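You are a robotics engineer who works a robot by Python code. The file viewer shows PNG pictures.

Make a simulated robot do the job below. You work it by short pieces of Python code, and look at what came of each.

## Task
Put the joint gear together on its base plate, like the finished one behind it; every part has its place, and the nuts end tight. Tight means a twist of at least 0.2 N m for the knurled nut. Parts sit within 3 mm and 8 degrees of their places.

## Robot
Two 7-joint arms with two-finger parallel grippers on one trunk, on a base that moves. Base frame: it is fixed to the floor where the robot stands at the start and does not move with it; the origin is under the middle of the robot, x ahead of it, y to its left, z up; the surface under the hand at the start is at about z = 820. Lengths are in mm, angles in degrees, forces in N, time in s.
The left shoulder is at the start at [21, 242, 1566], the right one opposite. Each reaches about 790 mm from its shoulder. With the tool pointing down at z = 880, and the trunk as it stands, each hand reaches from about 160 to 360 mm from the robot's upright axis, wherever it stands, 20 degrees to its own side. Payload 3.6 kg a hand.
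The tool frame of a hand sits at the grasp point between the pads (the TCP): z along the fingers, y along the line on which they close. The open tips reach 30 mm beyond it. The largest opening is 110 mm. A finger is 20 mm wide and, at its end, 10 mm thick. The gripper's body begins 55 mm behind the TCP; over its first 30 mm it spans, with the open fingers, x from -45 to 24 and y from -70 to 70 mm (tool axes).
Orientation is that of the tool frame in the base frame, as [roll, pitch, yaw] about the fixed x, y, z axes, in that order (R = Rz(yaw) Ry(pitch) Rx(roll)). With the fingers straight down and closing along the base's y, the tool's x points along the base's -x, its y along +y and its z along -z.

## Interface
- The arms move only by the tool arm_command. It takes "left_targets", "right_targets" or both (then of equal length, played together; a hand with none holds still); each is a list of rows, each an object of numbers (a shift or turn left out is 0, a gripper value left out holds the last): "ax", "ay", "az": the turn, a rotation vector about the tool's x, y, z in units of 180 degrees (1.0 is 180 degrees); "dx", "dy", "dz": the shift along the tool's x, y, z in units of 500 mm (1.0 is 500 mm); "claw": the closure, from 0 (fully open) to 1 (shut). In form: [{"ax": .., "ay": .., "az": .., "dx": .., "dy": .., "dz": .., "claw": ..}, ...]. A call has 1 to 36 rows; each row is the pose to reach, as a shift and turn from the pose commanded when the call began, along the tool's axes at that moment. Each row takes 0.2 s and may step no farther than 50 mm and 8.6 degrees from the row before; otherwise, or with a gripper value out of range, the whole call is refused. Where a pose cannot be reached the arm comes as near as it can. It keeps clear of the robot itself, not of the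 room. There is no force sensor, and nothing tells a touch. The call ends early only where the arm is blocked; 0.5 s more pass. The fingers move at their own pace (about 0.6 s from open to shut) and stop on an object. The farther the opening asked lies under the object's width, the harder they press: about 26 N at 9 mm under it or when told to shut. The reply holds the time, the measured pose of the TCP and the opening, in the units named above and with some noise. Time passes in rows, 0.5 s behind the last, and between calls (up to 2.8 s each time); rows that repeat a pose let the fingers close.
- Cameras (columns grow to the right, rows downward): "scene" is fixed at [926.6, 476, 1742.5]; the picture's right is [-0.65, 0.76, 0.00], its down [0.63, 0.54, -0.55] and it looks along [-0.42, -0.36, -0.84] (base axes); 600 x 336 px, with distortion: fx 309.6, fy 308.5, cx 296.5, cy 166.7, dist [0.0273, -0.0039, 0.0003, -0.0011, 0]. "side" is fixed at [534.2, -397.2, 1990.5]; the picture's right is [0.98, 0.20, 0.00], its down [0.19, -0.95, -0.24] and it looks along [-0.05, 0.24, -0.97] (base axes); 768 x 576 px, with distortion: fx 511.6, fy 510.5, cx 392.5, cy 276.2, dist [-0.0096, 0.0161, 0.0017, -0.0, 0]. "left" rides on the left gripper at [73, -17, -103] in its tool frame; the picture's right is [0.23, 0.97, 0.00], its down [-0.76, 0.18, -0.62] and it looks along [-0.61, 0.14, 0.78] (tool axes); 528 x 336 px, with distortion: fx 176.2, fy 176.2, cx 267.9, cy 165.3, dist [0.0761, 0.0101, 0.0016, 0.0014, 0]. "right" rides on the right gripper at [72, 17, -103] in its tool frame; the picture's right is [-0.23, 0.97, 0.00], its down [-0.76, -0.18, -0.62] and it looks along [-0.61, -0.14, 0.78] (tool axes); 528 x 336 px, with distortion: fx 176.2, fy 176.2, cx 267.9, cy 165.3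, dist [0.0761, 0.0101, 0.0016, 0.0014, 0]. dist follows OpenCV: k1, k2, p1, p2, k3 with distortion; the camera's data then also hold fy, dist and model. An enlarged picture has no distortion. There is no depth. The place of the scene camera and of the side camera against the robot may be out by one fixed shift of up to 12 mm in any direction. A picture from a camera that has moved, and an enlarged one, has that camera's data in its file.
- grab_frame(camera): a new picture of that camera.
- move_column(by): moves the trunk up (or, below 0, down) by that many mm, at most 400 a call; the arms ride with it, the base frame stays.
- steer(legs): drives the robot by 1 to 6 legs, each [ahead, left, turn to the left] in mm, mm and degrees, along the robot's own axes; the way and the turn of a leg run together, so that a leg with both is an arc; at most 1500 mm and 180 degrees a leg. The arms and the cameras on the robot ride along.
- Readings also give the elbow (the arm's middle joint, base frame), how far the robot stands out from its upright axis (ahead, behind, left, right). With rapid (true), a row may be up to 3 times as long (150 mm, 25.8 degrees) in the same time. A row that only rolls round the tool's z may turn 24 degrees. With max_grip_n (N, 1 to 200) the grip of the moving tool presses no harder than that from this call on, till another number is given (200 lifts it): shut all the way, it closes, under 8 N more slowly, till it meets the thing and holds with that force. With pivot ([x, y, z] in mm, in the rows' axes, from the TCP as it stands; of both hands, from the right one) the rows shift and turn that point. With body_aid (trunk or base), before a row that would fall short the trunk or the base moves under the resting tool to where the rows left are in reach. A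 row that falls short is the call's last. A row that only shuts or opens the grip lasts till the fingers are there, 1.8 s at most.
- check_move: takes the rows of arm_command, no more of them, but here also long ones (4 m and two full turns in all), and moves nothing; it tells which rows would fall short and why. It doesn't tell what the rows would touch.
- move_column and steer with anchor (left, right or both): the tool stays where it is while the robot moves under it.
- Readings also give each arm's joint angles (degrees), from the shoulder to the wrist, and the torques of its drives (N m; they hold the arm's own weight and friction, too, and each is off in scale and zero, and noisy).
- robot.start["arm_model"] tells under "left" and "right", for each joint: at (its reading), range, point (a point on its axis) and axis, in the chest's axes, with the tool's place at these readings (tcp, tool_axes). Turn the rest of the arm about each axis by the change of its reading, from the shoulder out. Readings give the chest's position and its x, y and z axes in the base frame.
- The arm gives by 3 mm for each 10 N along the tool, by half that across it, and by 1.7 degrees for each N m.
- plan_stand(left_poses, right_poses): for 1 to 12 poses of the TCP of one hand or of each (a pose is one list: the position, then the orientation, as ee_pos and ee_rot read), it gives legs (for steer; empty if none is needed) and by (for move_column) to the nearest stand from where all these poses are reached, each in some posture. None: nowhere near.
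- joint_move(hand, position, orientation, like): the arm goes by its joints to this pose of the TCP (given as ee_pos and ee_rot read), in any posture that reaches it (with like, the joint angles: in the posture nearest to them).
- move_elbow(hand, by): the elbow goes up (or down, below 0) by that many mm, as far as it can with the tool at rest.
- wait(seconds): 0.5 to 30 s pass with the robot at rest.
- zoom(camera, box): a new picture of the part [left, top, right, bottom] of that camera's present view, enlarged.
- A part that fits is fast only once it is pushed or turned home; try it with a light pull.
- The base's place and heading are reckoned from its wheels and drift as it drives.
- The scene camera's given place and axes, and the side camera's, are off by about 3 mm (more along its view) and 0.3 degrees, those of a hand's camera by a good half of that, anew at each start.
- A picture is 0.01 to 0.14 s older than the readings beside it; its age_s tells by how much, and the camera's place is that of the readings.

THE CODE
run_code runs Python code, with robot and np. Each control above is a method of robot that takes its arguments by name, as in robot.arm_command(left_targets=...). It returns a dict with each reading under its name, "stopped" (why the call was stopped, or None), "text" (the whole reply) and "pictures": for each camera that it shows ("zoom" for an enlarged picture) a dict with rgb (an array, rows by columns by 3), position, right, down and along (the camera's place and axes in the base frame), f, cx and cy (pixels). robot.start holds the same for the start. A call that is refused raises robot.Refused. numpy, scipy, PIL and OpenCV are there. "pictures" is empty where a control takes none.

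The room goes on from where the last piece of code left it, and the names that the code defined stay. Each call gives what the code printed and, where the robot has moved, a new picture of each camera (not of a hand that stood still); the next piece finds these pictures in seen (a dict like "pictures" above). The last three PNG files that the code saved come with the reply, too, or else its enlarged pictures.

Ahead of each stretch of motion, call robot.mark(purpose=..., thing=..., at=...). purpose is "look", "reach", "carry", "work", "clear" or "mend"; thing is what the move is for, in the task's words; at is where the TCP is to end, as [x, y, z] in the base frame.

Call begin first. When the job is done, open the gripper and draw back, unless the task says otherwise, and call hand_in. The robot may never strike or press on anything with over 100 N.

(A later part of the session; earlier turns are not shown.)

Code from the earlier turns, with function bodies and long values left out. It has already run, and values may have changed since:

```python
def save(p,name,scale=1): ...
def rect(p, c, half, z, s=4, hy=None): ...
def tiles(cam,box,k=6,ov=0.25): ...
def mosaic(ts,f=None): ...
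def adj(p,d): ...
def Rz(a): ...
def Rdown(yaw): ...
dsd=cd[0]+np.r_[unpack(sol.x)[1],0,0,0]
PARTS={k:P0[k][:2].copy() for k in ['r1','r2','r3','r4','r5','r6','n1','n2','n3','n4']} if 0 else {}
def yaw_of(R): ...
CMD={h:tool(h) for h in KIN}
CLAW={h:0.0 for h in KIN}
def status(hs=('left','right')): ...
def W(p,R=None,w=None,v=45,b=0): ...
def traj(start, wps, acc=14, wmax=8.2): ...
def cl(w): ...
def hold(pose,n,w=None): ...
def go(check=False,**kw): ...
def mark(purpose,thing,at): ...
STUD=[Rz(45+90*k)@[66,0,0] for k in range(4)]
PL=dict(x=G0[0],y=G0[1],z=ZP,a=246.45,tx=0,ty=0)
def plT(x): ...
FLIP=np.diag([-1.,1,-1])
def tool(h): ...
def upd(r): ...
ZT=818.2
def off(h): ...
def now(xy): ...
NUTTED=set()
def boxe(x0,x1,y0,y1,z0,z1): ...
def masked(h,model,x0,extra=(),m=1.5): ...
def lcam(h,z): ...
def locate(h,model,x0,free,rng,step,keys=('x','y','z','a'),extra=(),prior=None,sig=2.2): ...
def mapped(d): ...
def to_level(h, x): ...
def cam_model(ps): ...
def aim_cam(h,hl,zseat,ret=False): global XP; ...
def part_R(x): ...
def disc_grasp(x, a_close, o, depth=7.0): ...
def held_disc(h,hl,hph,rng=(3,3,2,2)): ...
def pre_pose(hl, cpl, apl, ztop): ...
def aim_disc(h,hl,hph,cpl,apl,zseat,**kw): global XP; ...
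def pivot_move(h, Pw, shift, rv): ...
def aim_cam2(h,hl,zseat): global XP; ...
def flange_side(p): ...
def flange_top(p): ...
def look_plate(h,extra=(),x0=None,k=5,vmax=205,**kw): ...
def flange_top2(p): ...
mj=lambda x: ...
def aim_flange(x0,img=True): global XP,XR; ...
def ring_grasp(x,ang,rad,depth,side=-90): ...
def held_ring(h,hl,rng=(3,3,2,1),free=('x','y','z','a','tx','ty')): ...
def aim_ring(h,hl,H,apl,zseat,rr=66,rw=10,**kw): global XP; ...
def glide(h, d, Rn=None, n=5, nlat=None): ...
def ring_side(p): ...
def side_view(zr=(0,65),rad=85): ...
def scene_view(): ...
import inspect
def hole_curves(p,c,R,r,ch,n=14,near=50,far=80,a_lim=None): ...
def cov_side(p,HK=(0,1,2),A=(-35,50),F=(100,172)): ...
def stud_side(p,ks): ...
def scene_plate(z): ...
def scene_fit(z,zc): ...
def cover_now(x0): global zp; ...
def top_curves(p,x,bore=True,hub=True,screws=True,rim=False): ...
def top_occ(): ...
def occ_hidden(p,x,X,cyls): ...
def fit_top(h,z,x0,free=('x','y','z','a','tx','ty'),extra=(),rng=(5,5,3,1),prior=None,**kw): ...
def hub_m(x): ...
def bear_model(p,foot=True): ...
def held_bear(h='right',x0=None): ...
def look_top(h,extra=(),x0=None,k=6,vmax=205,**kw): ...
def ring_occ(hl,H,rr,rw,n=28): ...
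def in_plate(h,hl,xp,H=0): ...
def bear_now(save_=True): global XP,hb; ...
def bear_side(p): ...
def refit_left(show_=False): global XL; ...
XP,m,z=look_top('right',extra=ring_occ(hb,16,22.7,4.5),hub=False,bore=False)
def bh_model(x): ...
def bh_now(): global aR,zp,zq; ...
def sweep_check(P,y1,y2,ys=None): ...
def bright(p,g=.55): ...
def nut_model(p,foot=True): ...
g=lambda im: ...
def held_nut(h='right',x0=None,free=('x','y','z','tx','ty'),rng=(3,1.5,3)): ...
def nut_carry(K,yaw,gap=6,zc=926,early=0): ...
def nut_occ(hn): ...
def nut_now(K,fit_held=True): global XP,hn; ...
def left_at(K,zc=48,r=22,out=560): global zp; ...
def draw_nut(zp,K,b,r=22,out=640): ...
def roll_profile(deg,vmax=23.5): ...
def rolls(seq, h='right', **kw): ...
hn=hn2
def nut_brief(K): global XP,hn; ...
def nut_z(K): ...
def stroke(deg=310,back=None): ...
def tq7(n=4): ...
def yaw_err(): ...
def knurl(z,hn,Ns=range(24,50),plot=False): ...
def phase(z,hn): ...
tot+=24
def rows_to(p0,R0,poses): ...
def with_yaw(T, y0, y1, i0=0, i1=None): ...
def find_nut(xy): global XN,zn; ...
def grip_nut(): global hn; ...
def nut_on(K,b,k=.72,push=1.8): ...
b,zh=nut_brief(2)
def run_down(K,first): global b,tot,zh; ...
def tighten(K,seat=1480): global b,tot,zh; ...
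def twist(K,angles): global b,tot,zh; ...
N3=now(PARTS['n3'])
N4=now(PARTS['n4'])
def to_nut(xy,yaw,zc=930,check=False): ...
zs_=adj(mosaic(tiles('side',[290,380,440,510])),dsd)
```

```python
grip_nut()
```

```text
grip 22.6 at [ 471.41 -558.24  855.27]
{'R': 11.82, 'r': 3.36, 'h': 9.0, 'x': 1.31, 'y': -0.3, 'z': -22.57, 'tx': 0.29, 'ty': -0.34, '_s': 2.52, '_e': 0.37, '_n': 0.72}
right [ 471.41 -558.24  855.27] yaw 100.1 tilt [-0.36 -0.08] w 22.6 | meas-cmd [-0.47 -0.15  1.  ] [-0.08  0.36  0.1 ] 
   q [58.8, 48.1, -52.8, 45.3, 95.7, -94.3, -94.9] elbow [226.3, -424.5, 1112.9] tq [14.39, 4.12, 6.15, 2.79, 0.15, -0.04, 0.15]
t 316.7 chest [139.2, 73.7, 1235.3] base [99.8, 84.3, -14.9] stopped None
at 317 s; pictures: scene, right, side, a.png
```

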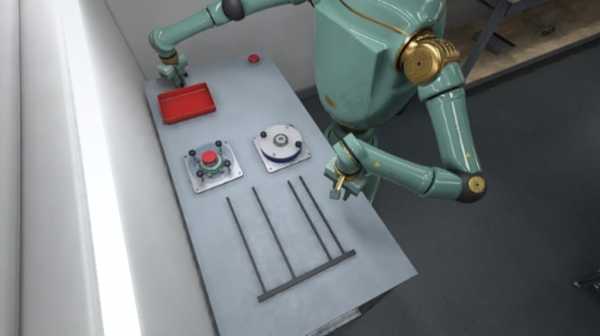

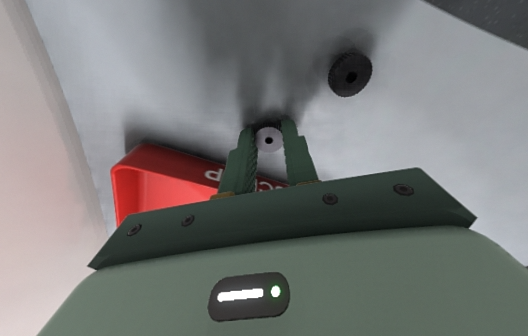

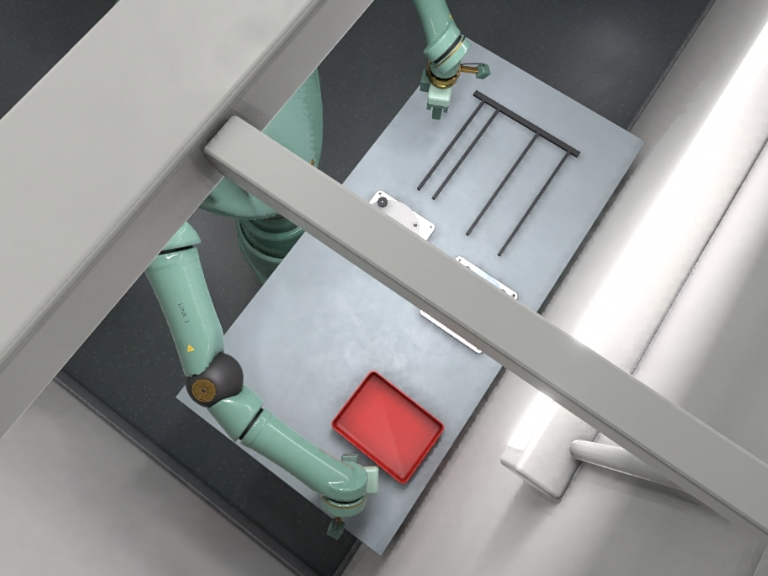

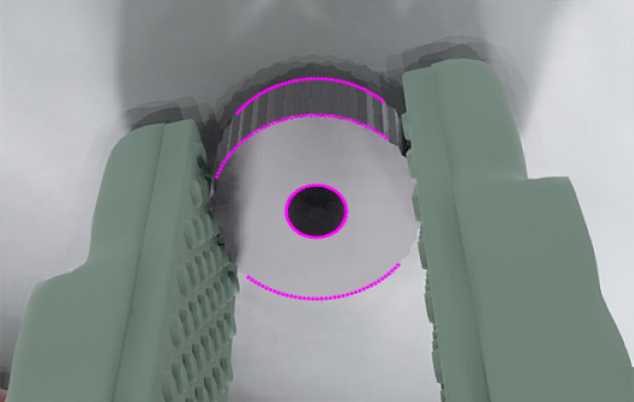

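```python
def nut_far(K,yaw,gap=5,zc=930):
    c,Rp=plT(PL); Rn=Rdown(yaw); p,R=CMD['right']; y0=yaw_of(R)
    tgt=c+Rp@(STUD[K]+[0,0,46+gap+13])-Rn@FLIP@[hn['x'],hn['y'],hn['z']]-[0,0,1.2]
    T=traj(CMD['right'],[W([p[0],p[1],zc],b=22),W([tgt[0],tgt[1],zc],b=12,v=38),W(tgt,v=15)],acc=9)
    return with_yaw(T,y0,yaw,1,len(T)-1),tgt
K=1; T,tgt=nut_far(1,248)
print([(np.round(q[0]).astype(int).tolist()) for q in T])
mark('carry','knurled nut',tgt-[0,0,13]); go(right=T)
b=nut_now(1)
```

```text
rows 22 max turn a row 8.1
[[472, -558, 858], [472, -558, 871], [472, -558, 891], [472, -556, 920], [474, -524, 930], [476, -487, 930], [477, -451, 930], [479, -415, 930], [481, -378, 930], [483, -342, 930], [485, -305, 930], [487, -269, 930], [489, -233, 930], [491, -196, 930], [493, -160, 930], [495, -124, 930], [497, -87, 930], [498, -51, 930], [500, -23, 930], [501, -2, 929], [501, 5, 920], [501, 5, 916]]
{'R': 11.82, 'r': 3.36, 'h': 9.0, 'x': 1.13, 'y': -0.23, 'z': -22.2, 'tx': 0.43, 'ty': 0.2, '_s': 2.02, '_e': 0.36, '_n': 0.72}
{'x': 437.38, 'y': -21.31, 'z': 831.47, 'a': 246.07, 'tx': -0.0, 'ty': -0.0, '_s': 3.87, '_e': 0.1, '_n': 1.0}
nut bottom against stud [-2.06 -0.95 51.62] lean [ 0.03 -0.26]
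right [499.6    5.7  918.27] yaw -112.2 tilt [-0.22 -0.1 ] w 22.6 | meas-cmd [-1.77  0.3   2.01] [-0.1   0.22 -0.17] 
   q [61.0, 6.1, -72.4, 92.7, 101.0, -128.5, -139.5] elbow [347.9, -237.7, 1060.9] tq [14.2, -4.19, 7.28, 4.49, 0.2, -0.04, 0.17]
t 321.6 chest [139.2, 74.2, 1235.7] base [99.8, 84.3, -14.9] stopped None
at 322 s; pictures: scene, right, side, a.png
```

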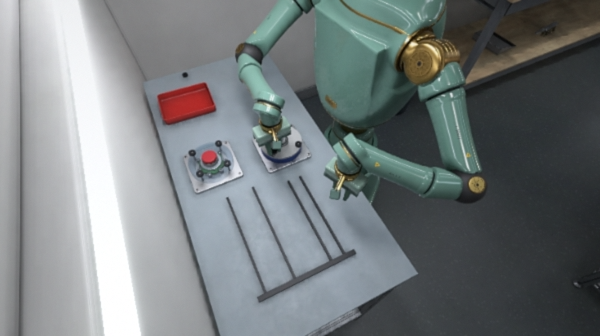

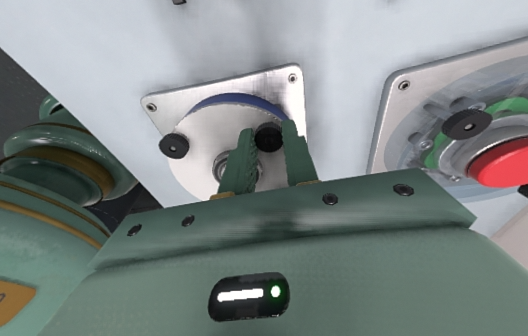

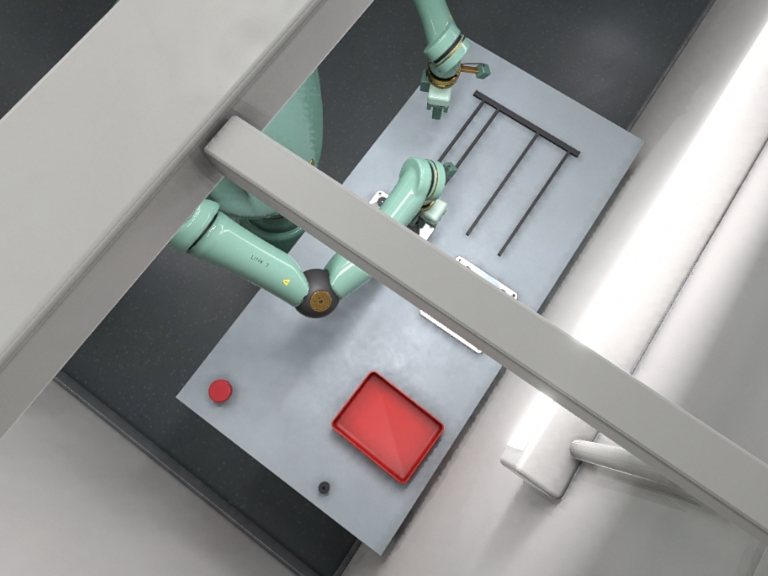

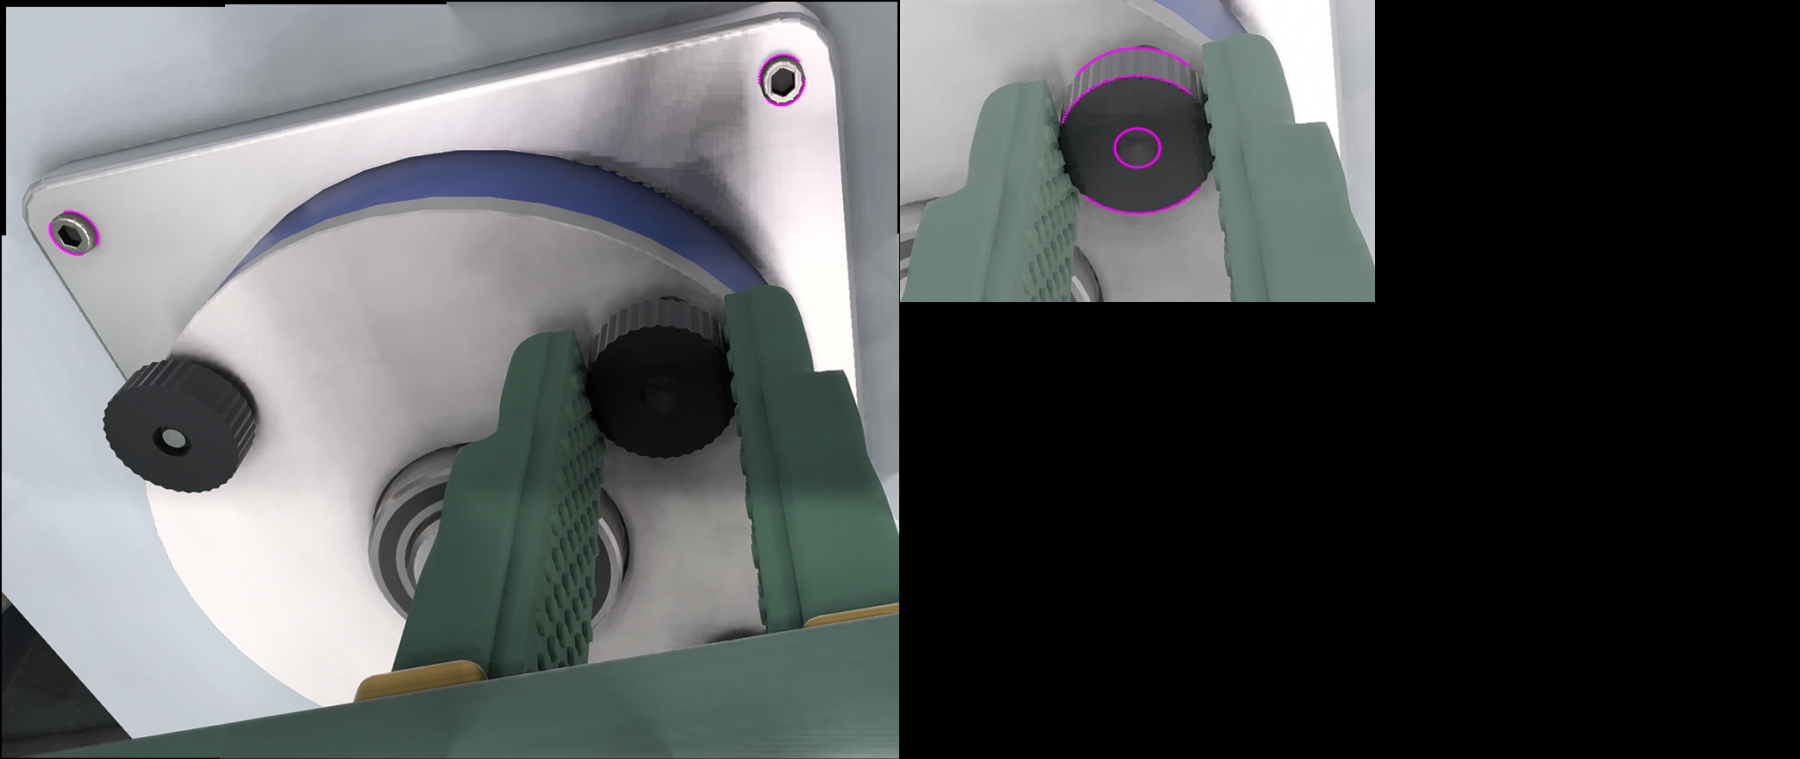

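```python
src=inspect.getsource(top_curves).replace("        if screws:\n","        else:\n            add(cpts(q+[0,0,46.85],11.82,n=108),.45); add(cpts(q+[0,0,46.85],3.36,n=24),.7)\n        if screws:\n"); exec(src)
exec(inspect.getsource(top_occ).replace("12,34,48","12,34,46.8"))
b=nut_now(1,fit_held=False)
LSTUD=[1,3]
zp=left_at(1); save(draw_nut(zp,1,b,out=480),'b.png')
```

```text
{'x': 437.41, 'y': -21.3, 'z': 831.6, 'a': 246.09, 'tx': -0.03, 'ty': -0.07, '_s': 3.38, '_e': 0.28, '_n': 0.91}
nut bottom against stud [-2.01 -0.88 51.42] lean [ 0.03 -0.18]
right [499.6    5.7  918.27] yaw -112.2 tilt [-0.22 -0.1 ] w 22.6 | meas-cmd [-1.77  0.3   2.01] [-0.1   0.22 -0.17] 
   q [61.0, 6.1, -72.4, 92.7, 101.0, -128.5, -139.5] elbow [347.9, -237.7, 1060.9] tq [14.2, -4.19, 7.28, 4.49, 0.2, -0.04, 0.17]
t 321.6 chest [139.2, 74.2, 1235.7] base [99.8, 84.3, -14.9] stopped None
{'x': 438.53, 'y': -20.1, 'z': 830.74, 'a': 246.13, 'tx': 0.01, 'ty': -0.03, '_s': 3.15, '_e': 0.41, '_n': 0.99}
at 322 s; pictures: a.png, b.png
```

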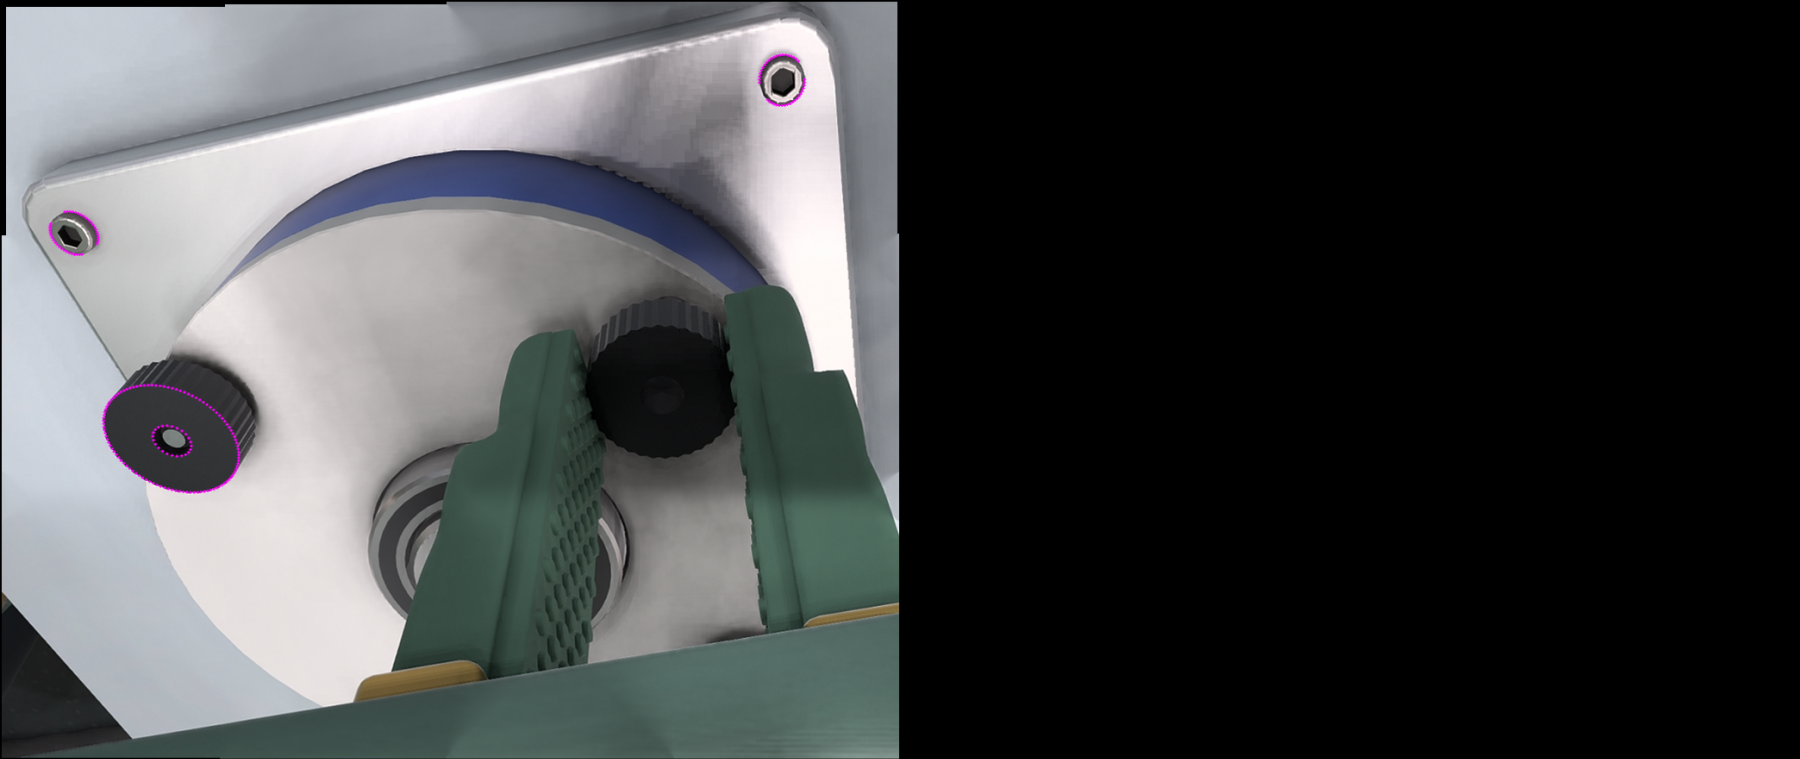

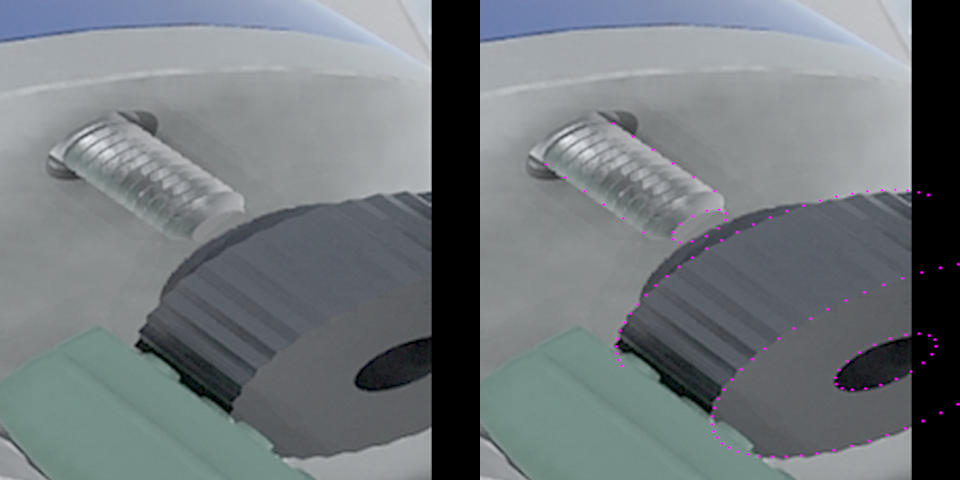

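```python
nut_on(1,b,k=.75); b,zh=nut_brief(1); print(nut_z(1)); status(('right',))
```

```text
nut bottom [-0.16 -0.03 38.02] lean [ 0.2 -0.1] in hand [  1.    -0.19 -22.21] fit 0.26 w 22.6 j7 -141.8 tq [11.04, -5.83, 5.13, 4.08, 0.35, 0.37, 0.19] t 323.4
37.84382474024504
right [501.51   2.62 903.5 ] yaw -112.2 tilt [-0.26 -0.1 ] w 22.6 | meas-cmd [ 0.13 -1.13  2.61] [-0.1   0.26 -0.2 ] 
   q [59.2, 6.2, -72.2, 91.5, 98.1, -126.9, -141.8] elbow [344.3, -238.3, 1053.2] tq [11.04, -5.83, 5.13, 4.08, 0.35, 0.37, 0.19]
t 323.4 chest [138.7, 73.8, 1235.8] base [99.8, 84.2, -14.9] stopped None
at 323 s; pictures: scene, right, side, a.png
```

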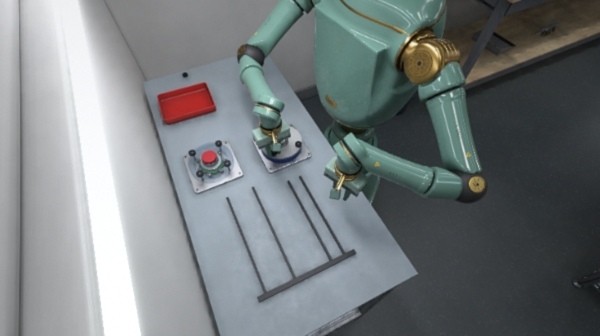

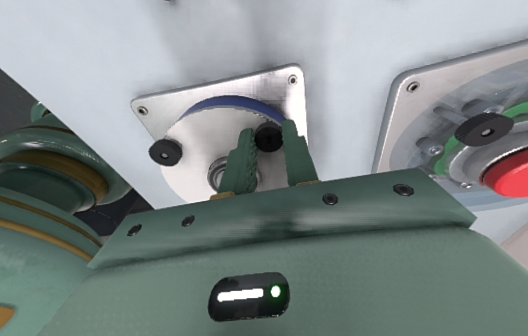

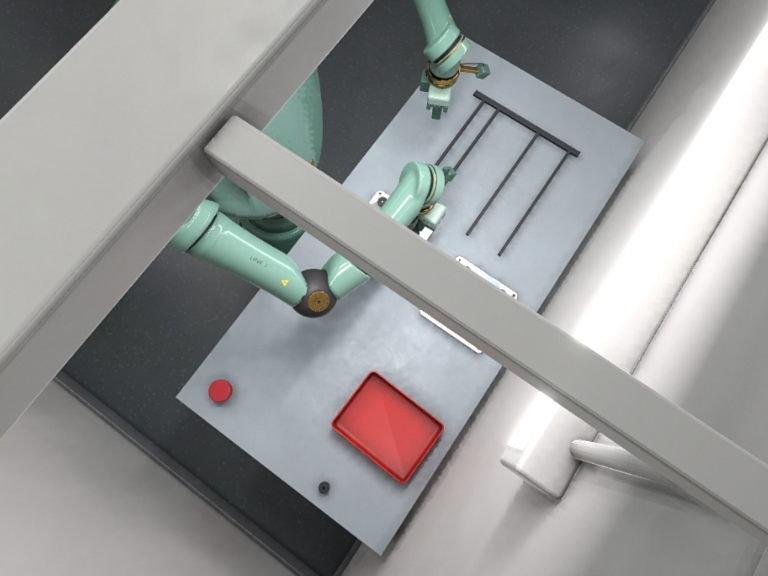

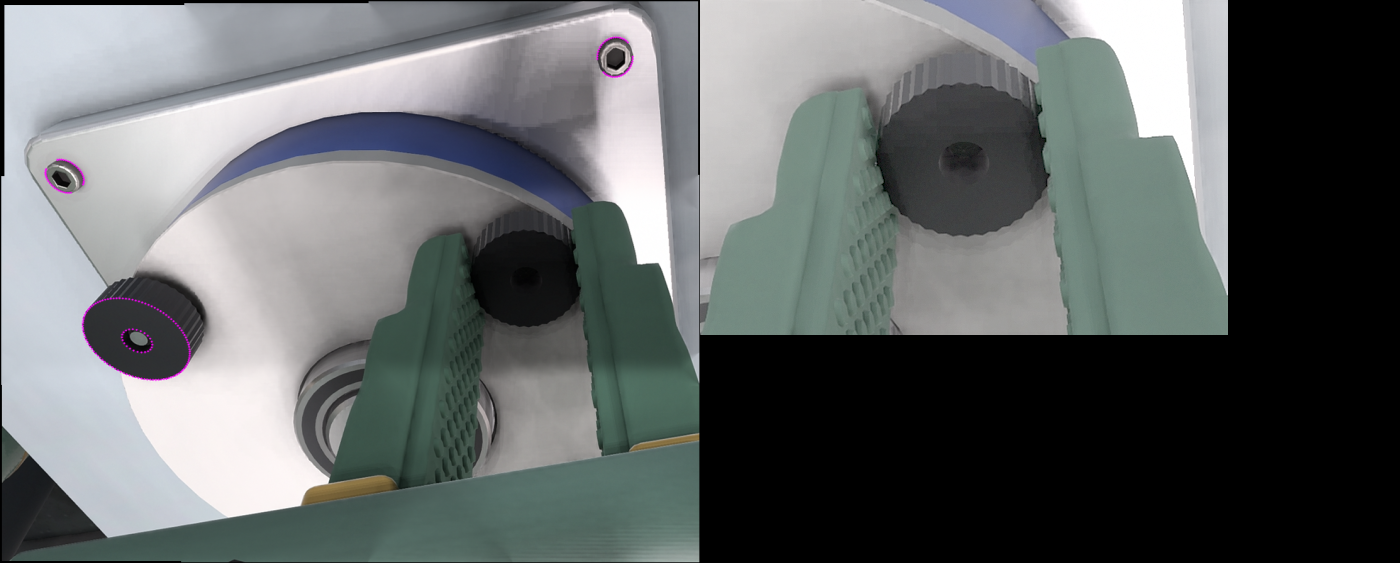

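```python
def rolls(seq,h='right',dx=0.,**kw):
    # seq: (clockwise angle from the call's start, sink in mm, opening or None); dx: a small shift made in the first row
    rows=[]
    for a,dz,w in seq:
        r=dict(az=float(a/180),dz=float(dz/500),dx=float(dx/500))
        if w is not None: r['claw']=cl(w)
        rows.append(r)
    r=upd(robot.arm_command(**{h+'_targets':rows},**kw))
    p,R=CMD[h]; CMD[h]=(p+R[:,2]*seq[-1][1]+R[:,0]*dx,R@Rz(seq[-1][0]))
    for q in seq:
        if q[2] is not None: CLAW[h]=cl(q[2])
    if r['stopped']: print('STOPPED',r['stopped'],r['text'][:700])
    return r
def run_down(K,first):
    global tot,zh,b
    mark('work','knurled nut',tool('right')[0]+[0,0,-4]); zs=[nut_z(K)]
    r=rolls([(7,0,None)]+[(7+a,0,None) for a in roll_profile(first-7)],dx=-(hn['x']-.3)); tot=first
    for i in range(4):
        b,zh=nut_brief(K); zs.append(nut_z(K)); print('   turned',tot,'z',round(zs[-1],2))
        if r['stopped'] or abs(hn['x'])>2.5 or abs(tq7()-.175)>.14 or zs[-1]>37.85-tot/360+.75: print('check'); return
        if i<3: r=stroke(); tot+=310
run_down(1,298)
```

```text
nut bottom [ 0.08  0.14 36.7 ] lean [0.2 0.1] in hand [  1.27  -0.25 -22.67] fit 0.32 w 22.6 j7 152.5 tq [12.57, -3.09, 6.44, 2.66, 0.12, 0.15, 0.18] t 326.8
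   turned 298 z 37.04
nut bottom [ 0.12  0.18 35.82] lean [ 0.1 -0.1] in hand [  1.41  -0.23 -20.39] fit 0.29 w 22.7 j7 152.2 tq [16.55, -2.69, 10.52, 2.29, -0.41, -0.22, 0.18] t 334.4
   turned 608 z 36.17
nut bottom [ 0.04  0.01 35.22] lean [0.  0.1] in hand [  0.7   -0.18 -21.19] fit 0.32 w 22.6 j7 152.4 tq [15.03, -2.86, 7.75, 2.83, 0.35, -0.48, 0.23] t 342.1
   turned 918 z 35.33
nut bottom [-0.12 -0.27 34.83] lean [0.1 0.5] in hand [  1.14  -0.17 -21.6 ] fit 0.33 w 22.9 j7 152.3 tq [16.39, -2.1, 8.88, 2.37, -0.31, -0.35, 0.18] t 349.7
   turned 1228 z 34.51
at 350 s; pictures: scene, right, side, a.png
```

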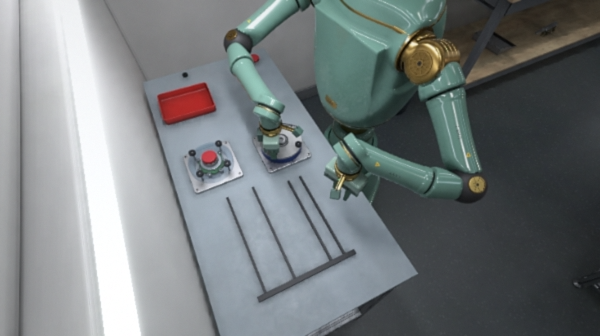

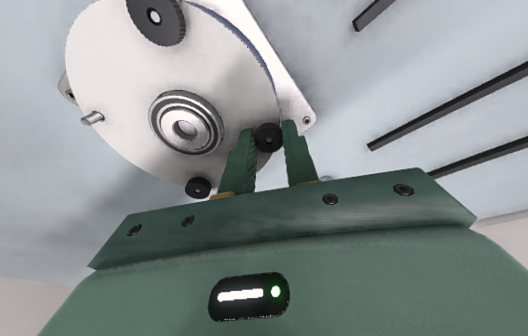

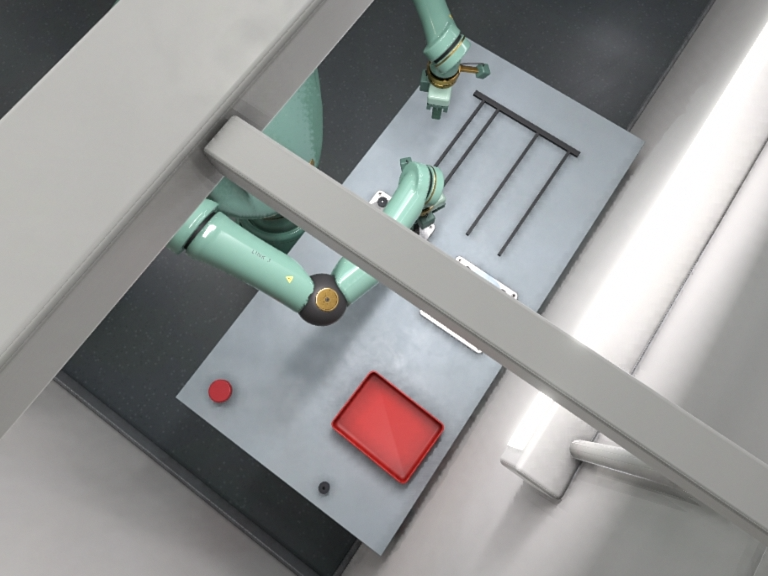

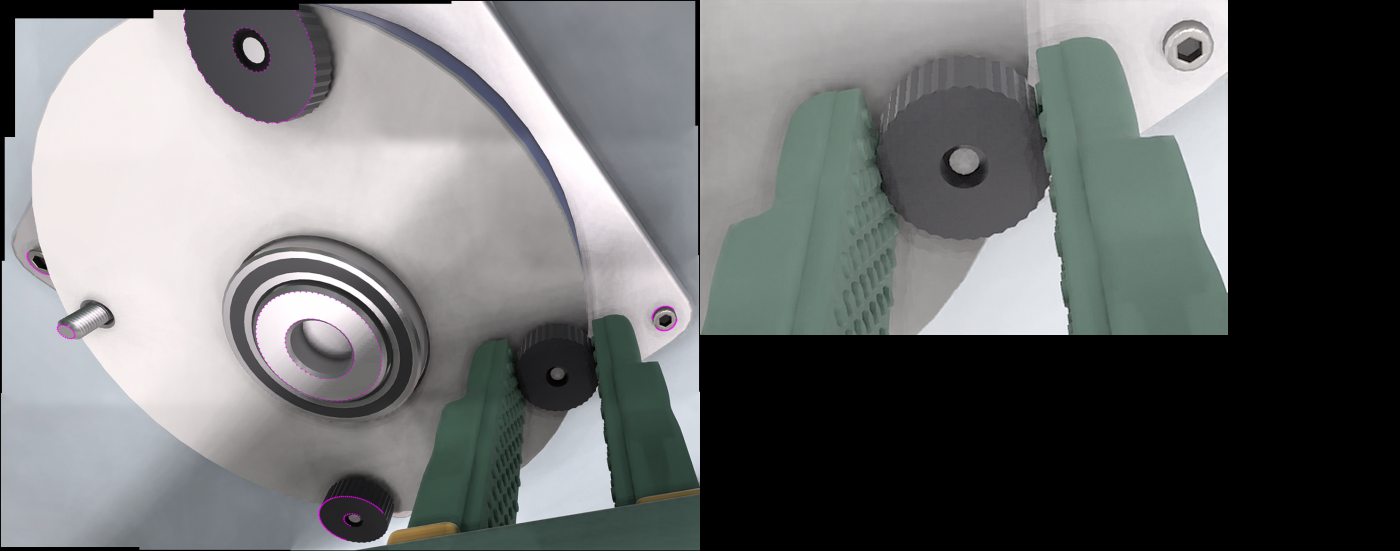

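```python
def tighten(K,seat=1495):
    global tot,zh,b
    d=seat-tot; stroke(d,back=min(310,d+25)); tot+=d
    b,zh=nut_brief(K); print('z',round(nut_z(K),2),'phase strength',round(phase(zh,hn)[1],1))
    twist(K,(4,8,11,13,14,14.5))
tighten(1)
```

```text
nut bottom [ 0.1   0.12 33.84] lean [-0.1 -0.1] in hand [  0.52  -0.22 -22.63] fit 0.31 w 22.9 j7 128.0 tq [14.93, -4.86, 8.48, 3.27, 0.36, 0.12, 0.31] t 357.3
z 34.02 phase strength 17.2
nut bottom [-0.64 -1.6  35.93] lean [0.4 2.4] in hand [ -0.73   0.1  -20.82] fit 0.33 w 22.0 j7 141.1 tq [15.2, -3.7, 9.15, 3.02, -0.13, 0.24, 0.46] t 358.9
hand turned 13.6, nut turned (mod 10) 0.86, torque over idle 0.29, lag 0.70
at 359 s; pictures: scene, right, side, a.png
```

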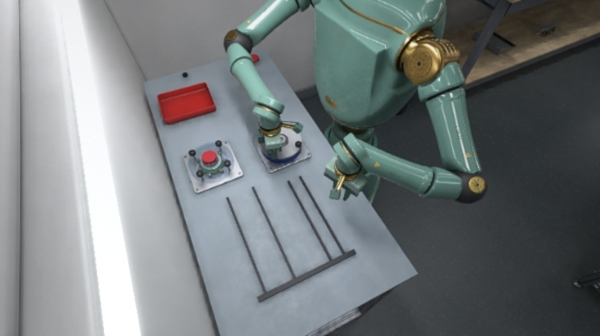

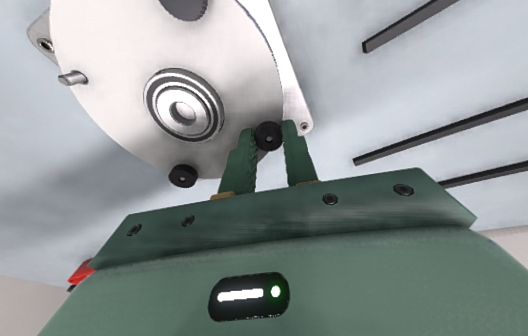

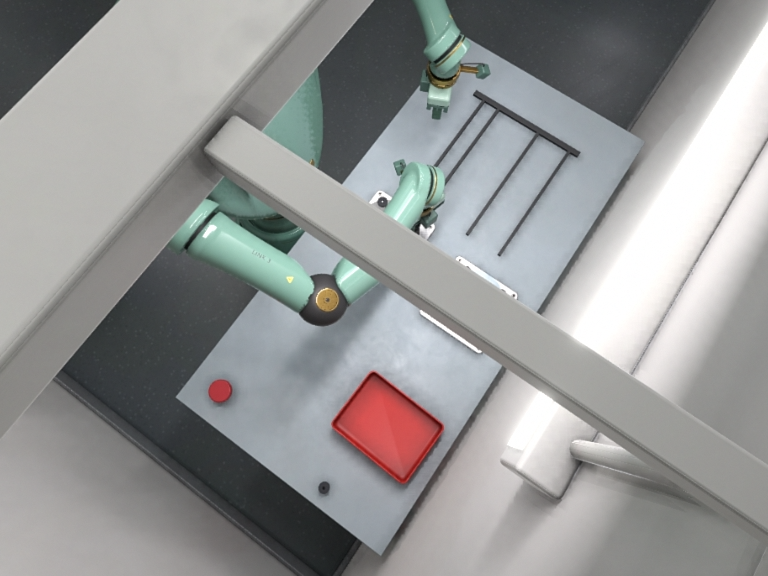

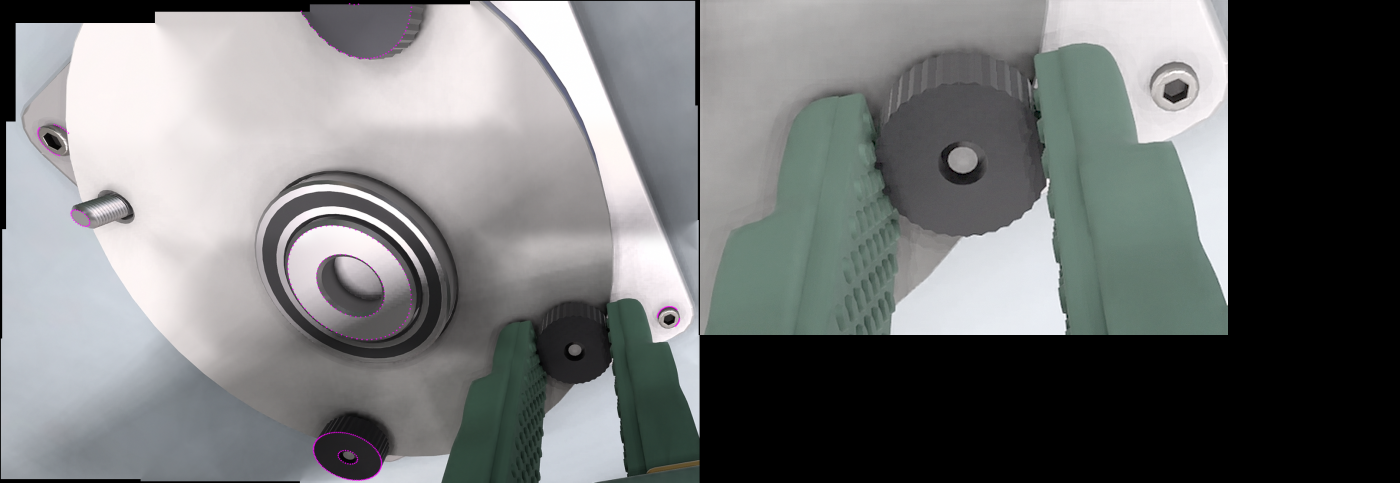

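```python
hn=dict(hn,x=.4,y=-.2,z=-22.6,tx=0,ty=0)
hn,mh,zh=held_nut(x0=hn,rng=(1.5,.3,.5),free=('x','y','z')); print(nut_z(1),in_plate('right',hn,XP,13)[0]-STUD[1])
assert abs(nut_z(1)-33.9)<.5
NUTTED.add(1)
print(yaw_of(CMD['right'][1]))
to_nut(N4,85); status(('right',)); x=find_nut(N4)
```

```text
{'R': 11.82, 'r': 3.36, 'h': 9.0, 'x': 0.5, 'y': -0.19, 'z': -23.0, 'tx': 0.0, 'ty': 0.0, '_s': 2.09, '_e': 0.37, '_n': 0.71}
33.85063738868797 [ 0.09 -0.04 33.73]
-39.49999999999978
rows 21 max turn a row 6.8
right [ 417.2  -601.94  879.08] yaw 84.9 tilt [ 0.07 -0.12] w 38.2 | meas-cmd [-0.05 -1.33  0.89] [-0.12 -0.07 -0.12] 
   q [56.3, 58.6, -52.9, 51.3, 102.1, -94.7, -83.4] elbow [178.2, -447.4, 1129.6] tq [11.7, 6.18, 6.42, 2.53, 0.11, 0.01, 0.17]
t 364.0 chest [140.1, 73.1, 1236.0] base [99.8, 84.3, -14.9] stopped None
{'R': 11.82, 'r': 3.36, 'h': 9.0, 'x': 417.78, 'y': -599.62, 'z': 832.47, 'tx': 0.0, 'ty': 0.0, '_s': 2.65, '_e': 0.42, '_n': 0.98}
to go [  0.58   2.31 -24.31]
at 364 s; pictures: scene, right, side, a.png
```

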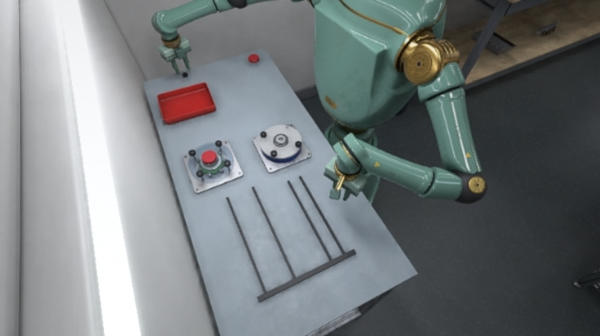

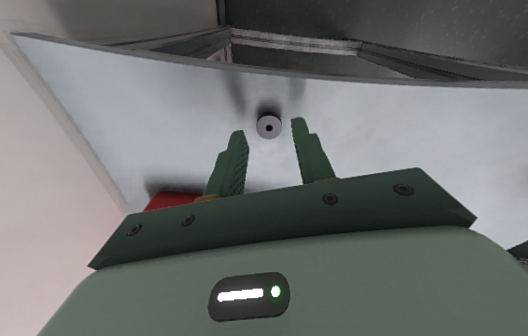

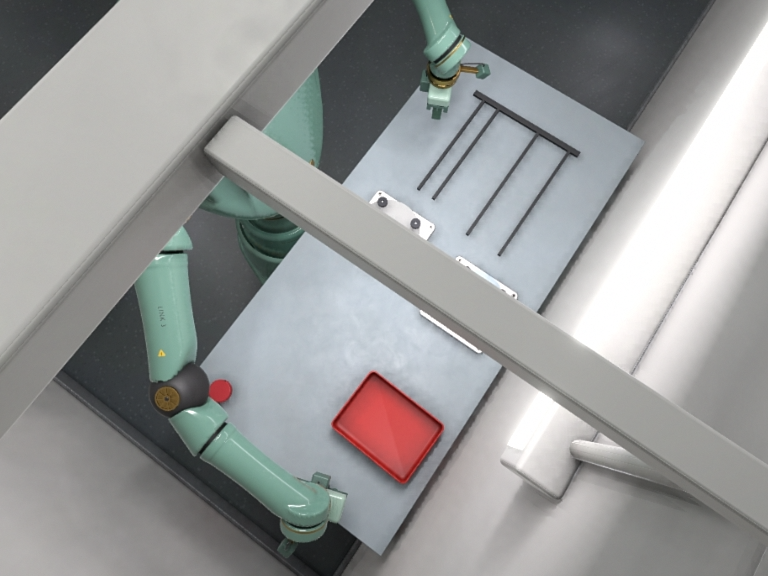

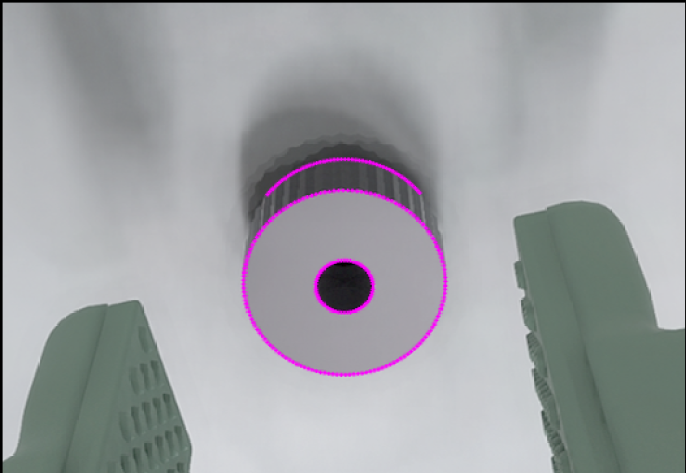

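```python
exec(inspect.getsource(grip_nut).replace("def grip_nut():","def grip_nut(k=.8):").replace("+.8*","+k*"))
grip_nut(1.05)
```

```text
grip 22.4 at [ 415.46 -599.34  855.05]
{'R': 11.82, 'r': 3.36, 'h': 9.0, 'x': 0.17, 'y': -0.24, 'z': -22.84, 'tx': 0.15, 'ty': -0.29, '_s': 2.81, '_e': 0.36, '_n': 0.72}
right [ 415.46 -599.34  855.05] yaw 84.7 tilt [-0.06  0.14] w 22.4 | meas-cmd [-2.4  -1.17  1.17] [ 0.14  0.06 -0.27] 
   q [54.6, 56.7, -52.8, 48.5, 100.3, -91.1, -85.9] elbow [185.2, -442.4, 1120.1] tq [12.09, 6.47, 6.44, 2.12, 0.17, -0.04, 0.16]
t 365.5 chest [140.1, 73.0, 1236.0] base [99.8, 84.3, -14.9] stopped None
at 366 s; pictures: scene, right, side, a.png
```

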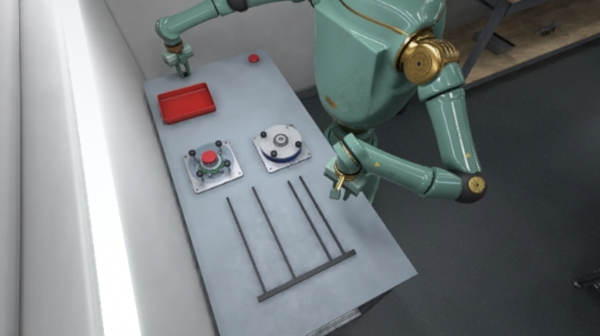

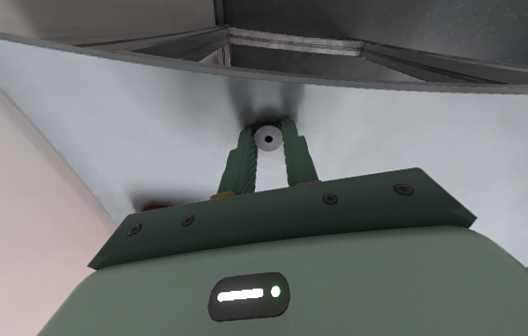

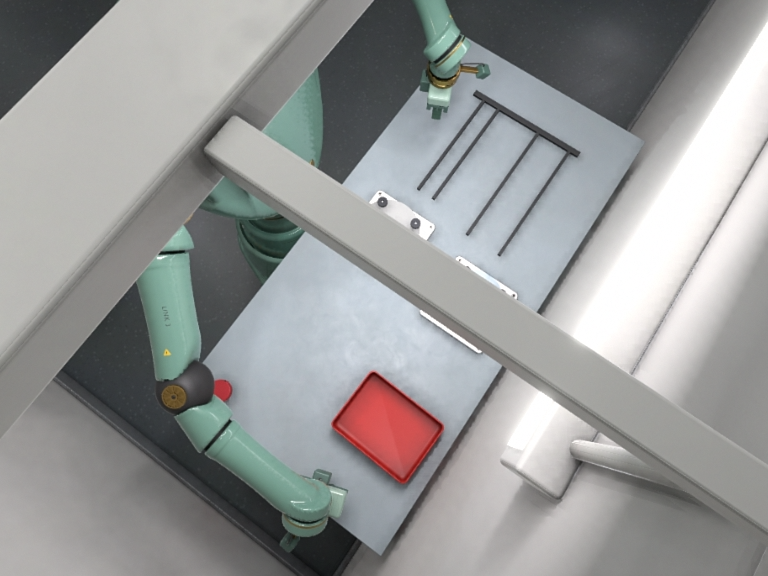

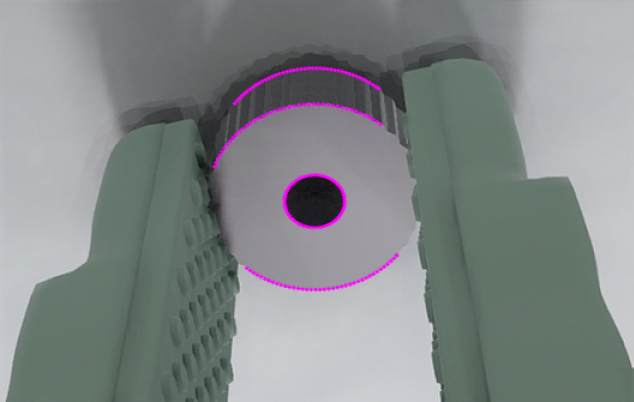

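```python
PL.update(x=438.6,y=-21.2)
exec(inspect.getsource(nut_far).replace("v=38","v=34"))
K=3; T,tgt=nut_far(3,250)
mark('carry','knurled nut',tgt-[0,0,13]); go(right=T)
b=nut_now(3)
```

```text
rows 23 max turn a row 8.6
{'R': 11.82, 'r': 3.36, 'h': 9.0, 'x': 0.26, 'y': -0.26, 'z': -23.01, 'tx': 0.19, 'ty': -0.18, '_s': 2.16, '_e': 0.43, '_n': 0.7}
{'x': 438.68, 'y': -21.0, 'z': 830.37, 'a': 246.2, 'tx': 0.02, 'ty': -0.0, '_s': 3.49, '_e': 0.17, '_n': 0.85}
nut bottom against stud [-0.12  0.18 50.65] lean [-0.25 -0.07]
right [377.76 -44.64 917.02] yaw -110.0 tilt [-0.15 -0.01] w 22.4 | meas-cmd [0.43 0.29 0.48] [-0.01  0.15  0.01] 
   q [56.9, 23.2, -78.7, 124.6, 105.6, -132.4, -122.6] elbow [299.5, -314.1, 1051.0] tq [11.05, -2.52, 6.83, 4.14, 0.18, -0.03, 0.18]
t 370.7 chest [139.9, 73.2, 1236.4] base [99.8, 84.3, -14.9] stopped None
at 371 s; pictures: scene, right, side, a.png
```

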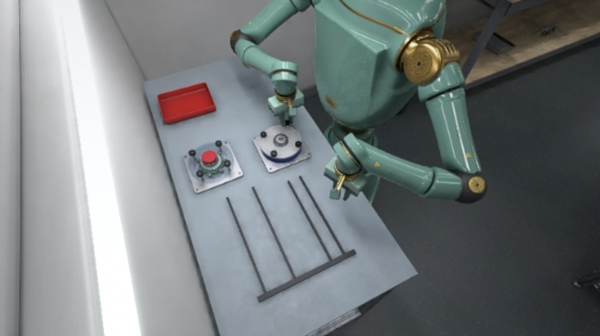

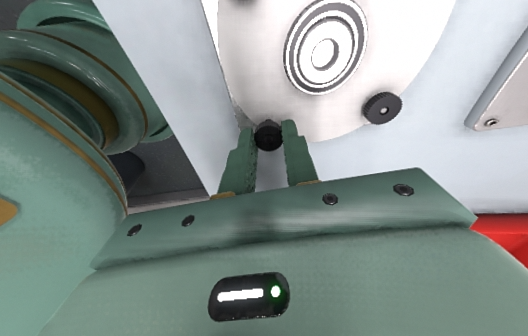

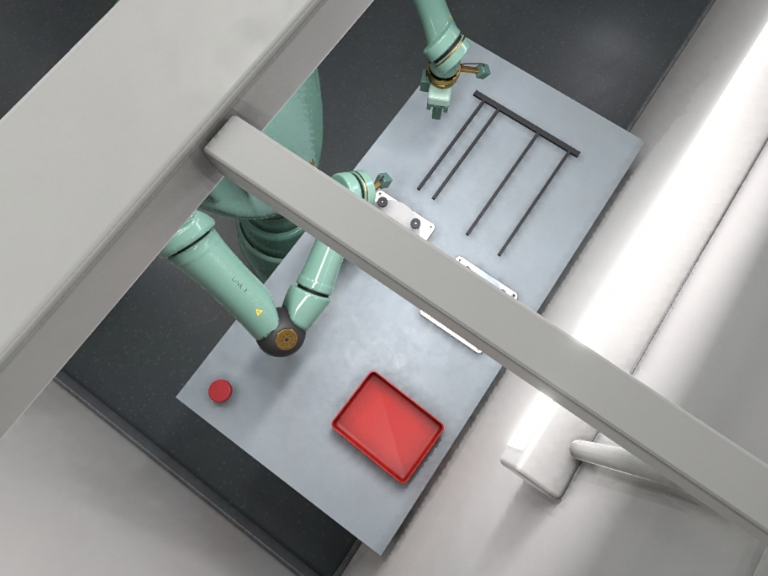

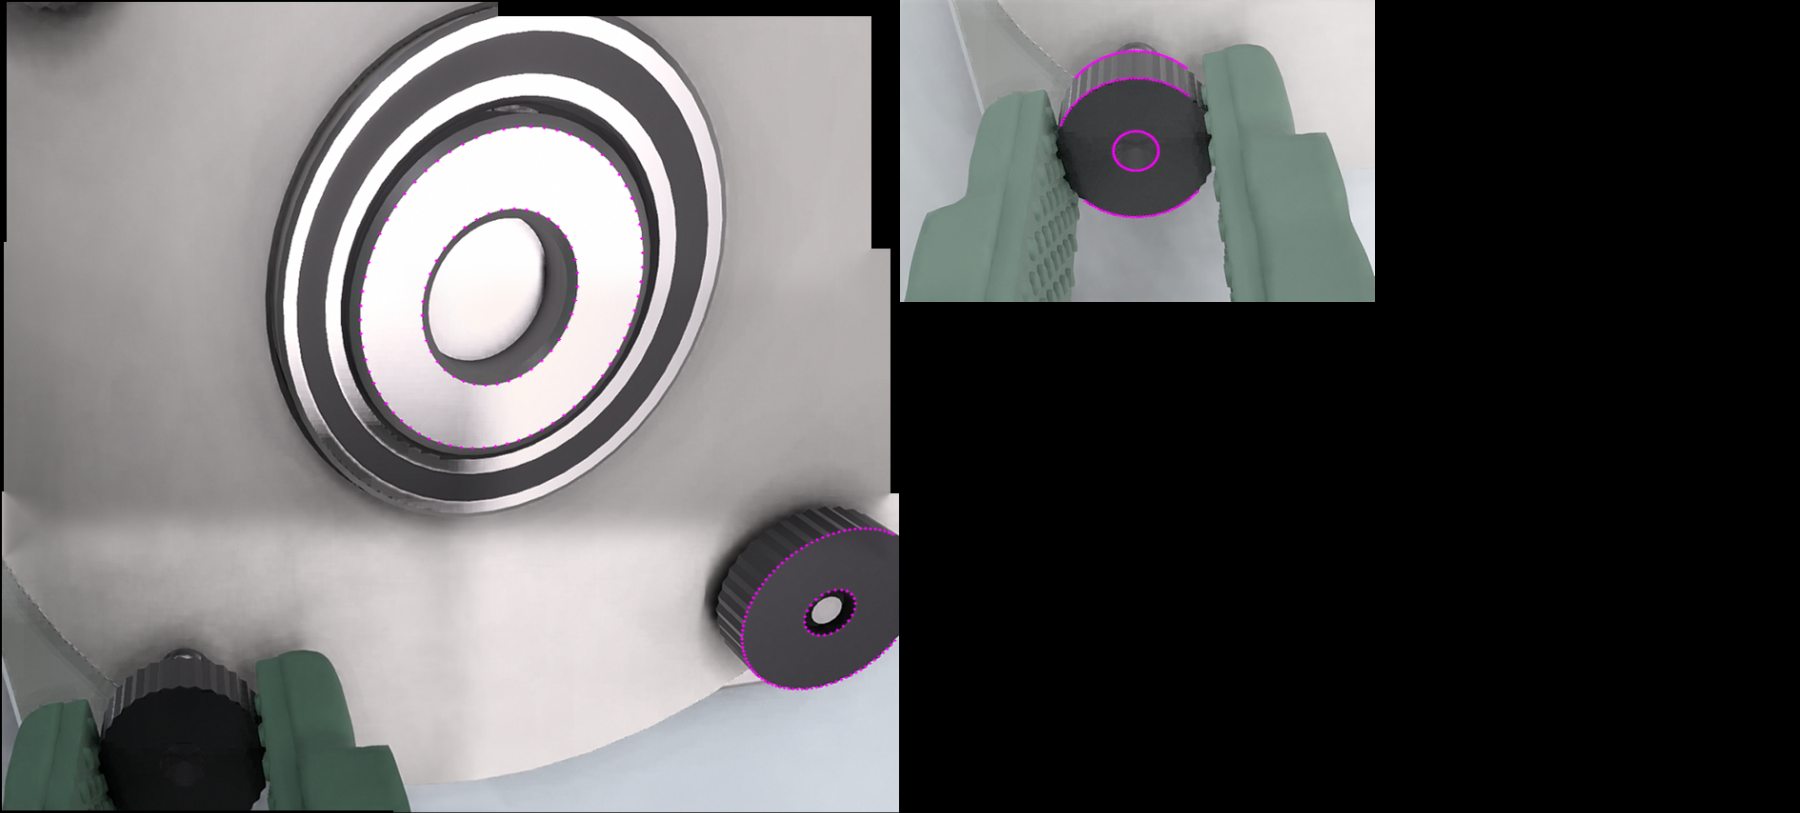

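```python
nut_on(3,b,k=.5); b,zh=nut_brief(3); print(nut_z(3)); status(('right',))
p0,R0=CMD['right']
rows=[dict(az=float(a/180)) for a in list(np.linspace(20,280,14))+list(np.linspace(260,-30,15))]
print(robot.check_move(right_targets=rows)['text'])
```

```text
nut bottom [-0.11  0.09 37.72] lean [ 0.4 -0. ] in hand [  0.08  -0.18 -22.57] fit 0.23 w 22.8 j7 -124.9 tq [9.26, -3.91, 5.5, 3.7, 0.14, 0.29, 0.19] t 372.5
37.65385080518158
right [377.81 -45.6  904.67] yaw -110.0 tilt [-0.23 -0.1 ] w 22.8 | meas-cmd [ 0.59 -0.66  2.74] [-0.1   0.23  0.01] 
   q [54.5, 23.2, -78.6, 123.4, 102.2, -131.6, -124.9] elbow [292.2, -316.3, 1040.7] tq [9.26, -3.91, 5.5, 3.7, 0.14, 0.29, 0.19]
t 372.5 chest [139.8, 73.2, 1236.5] base [99.8, 84.2, -14.9] stopped None
every row is in reach
at 373 s; pictures: scene, right, side, a.png
```

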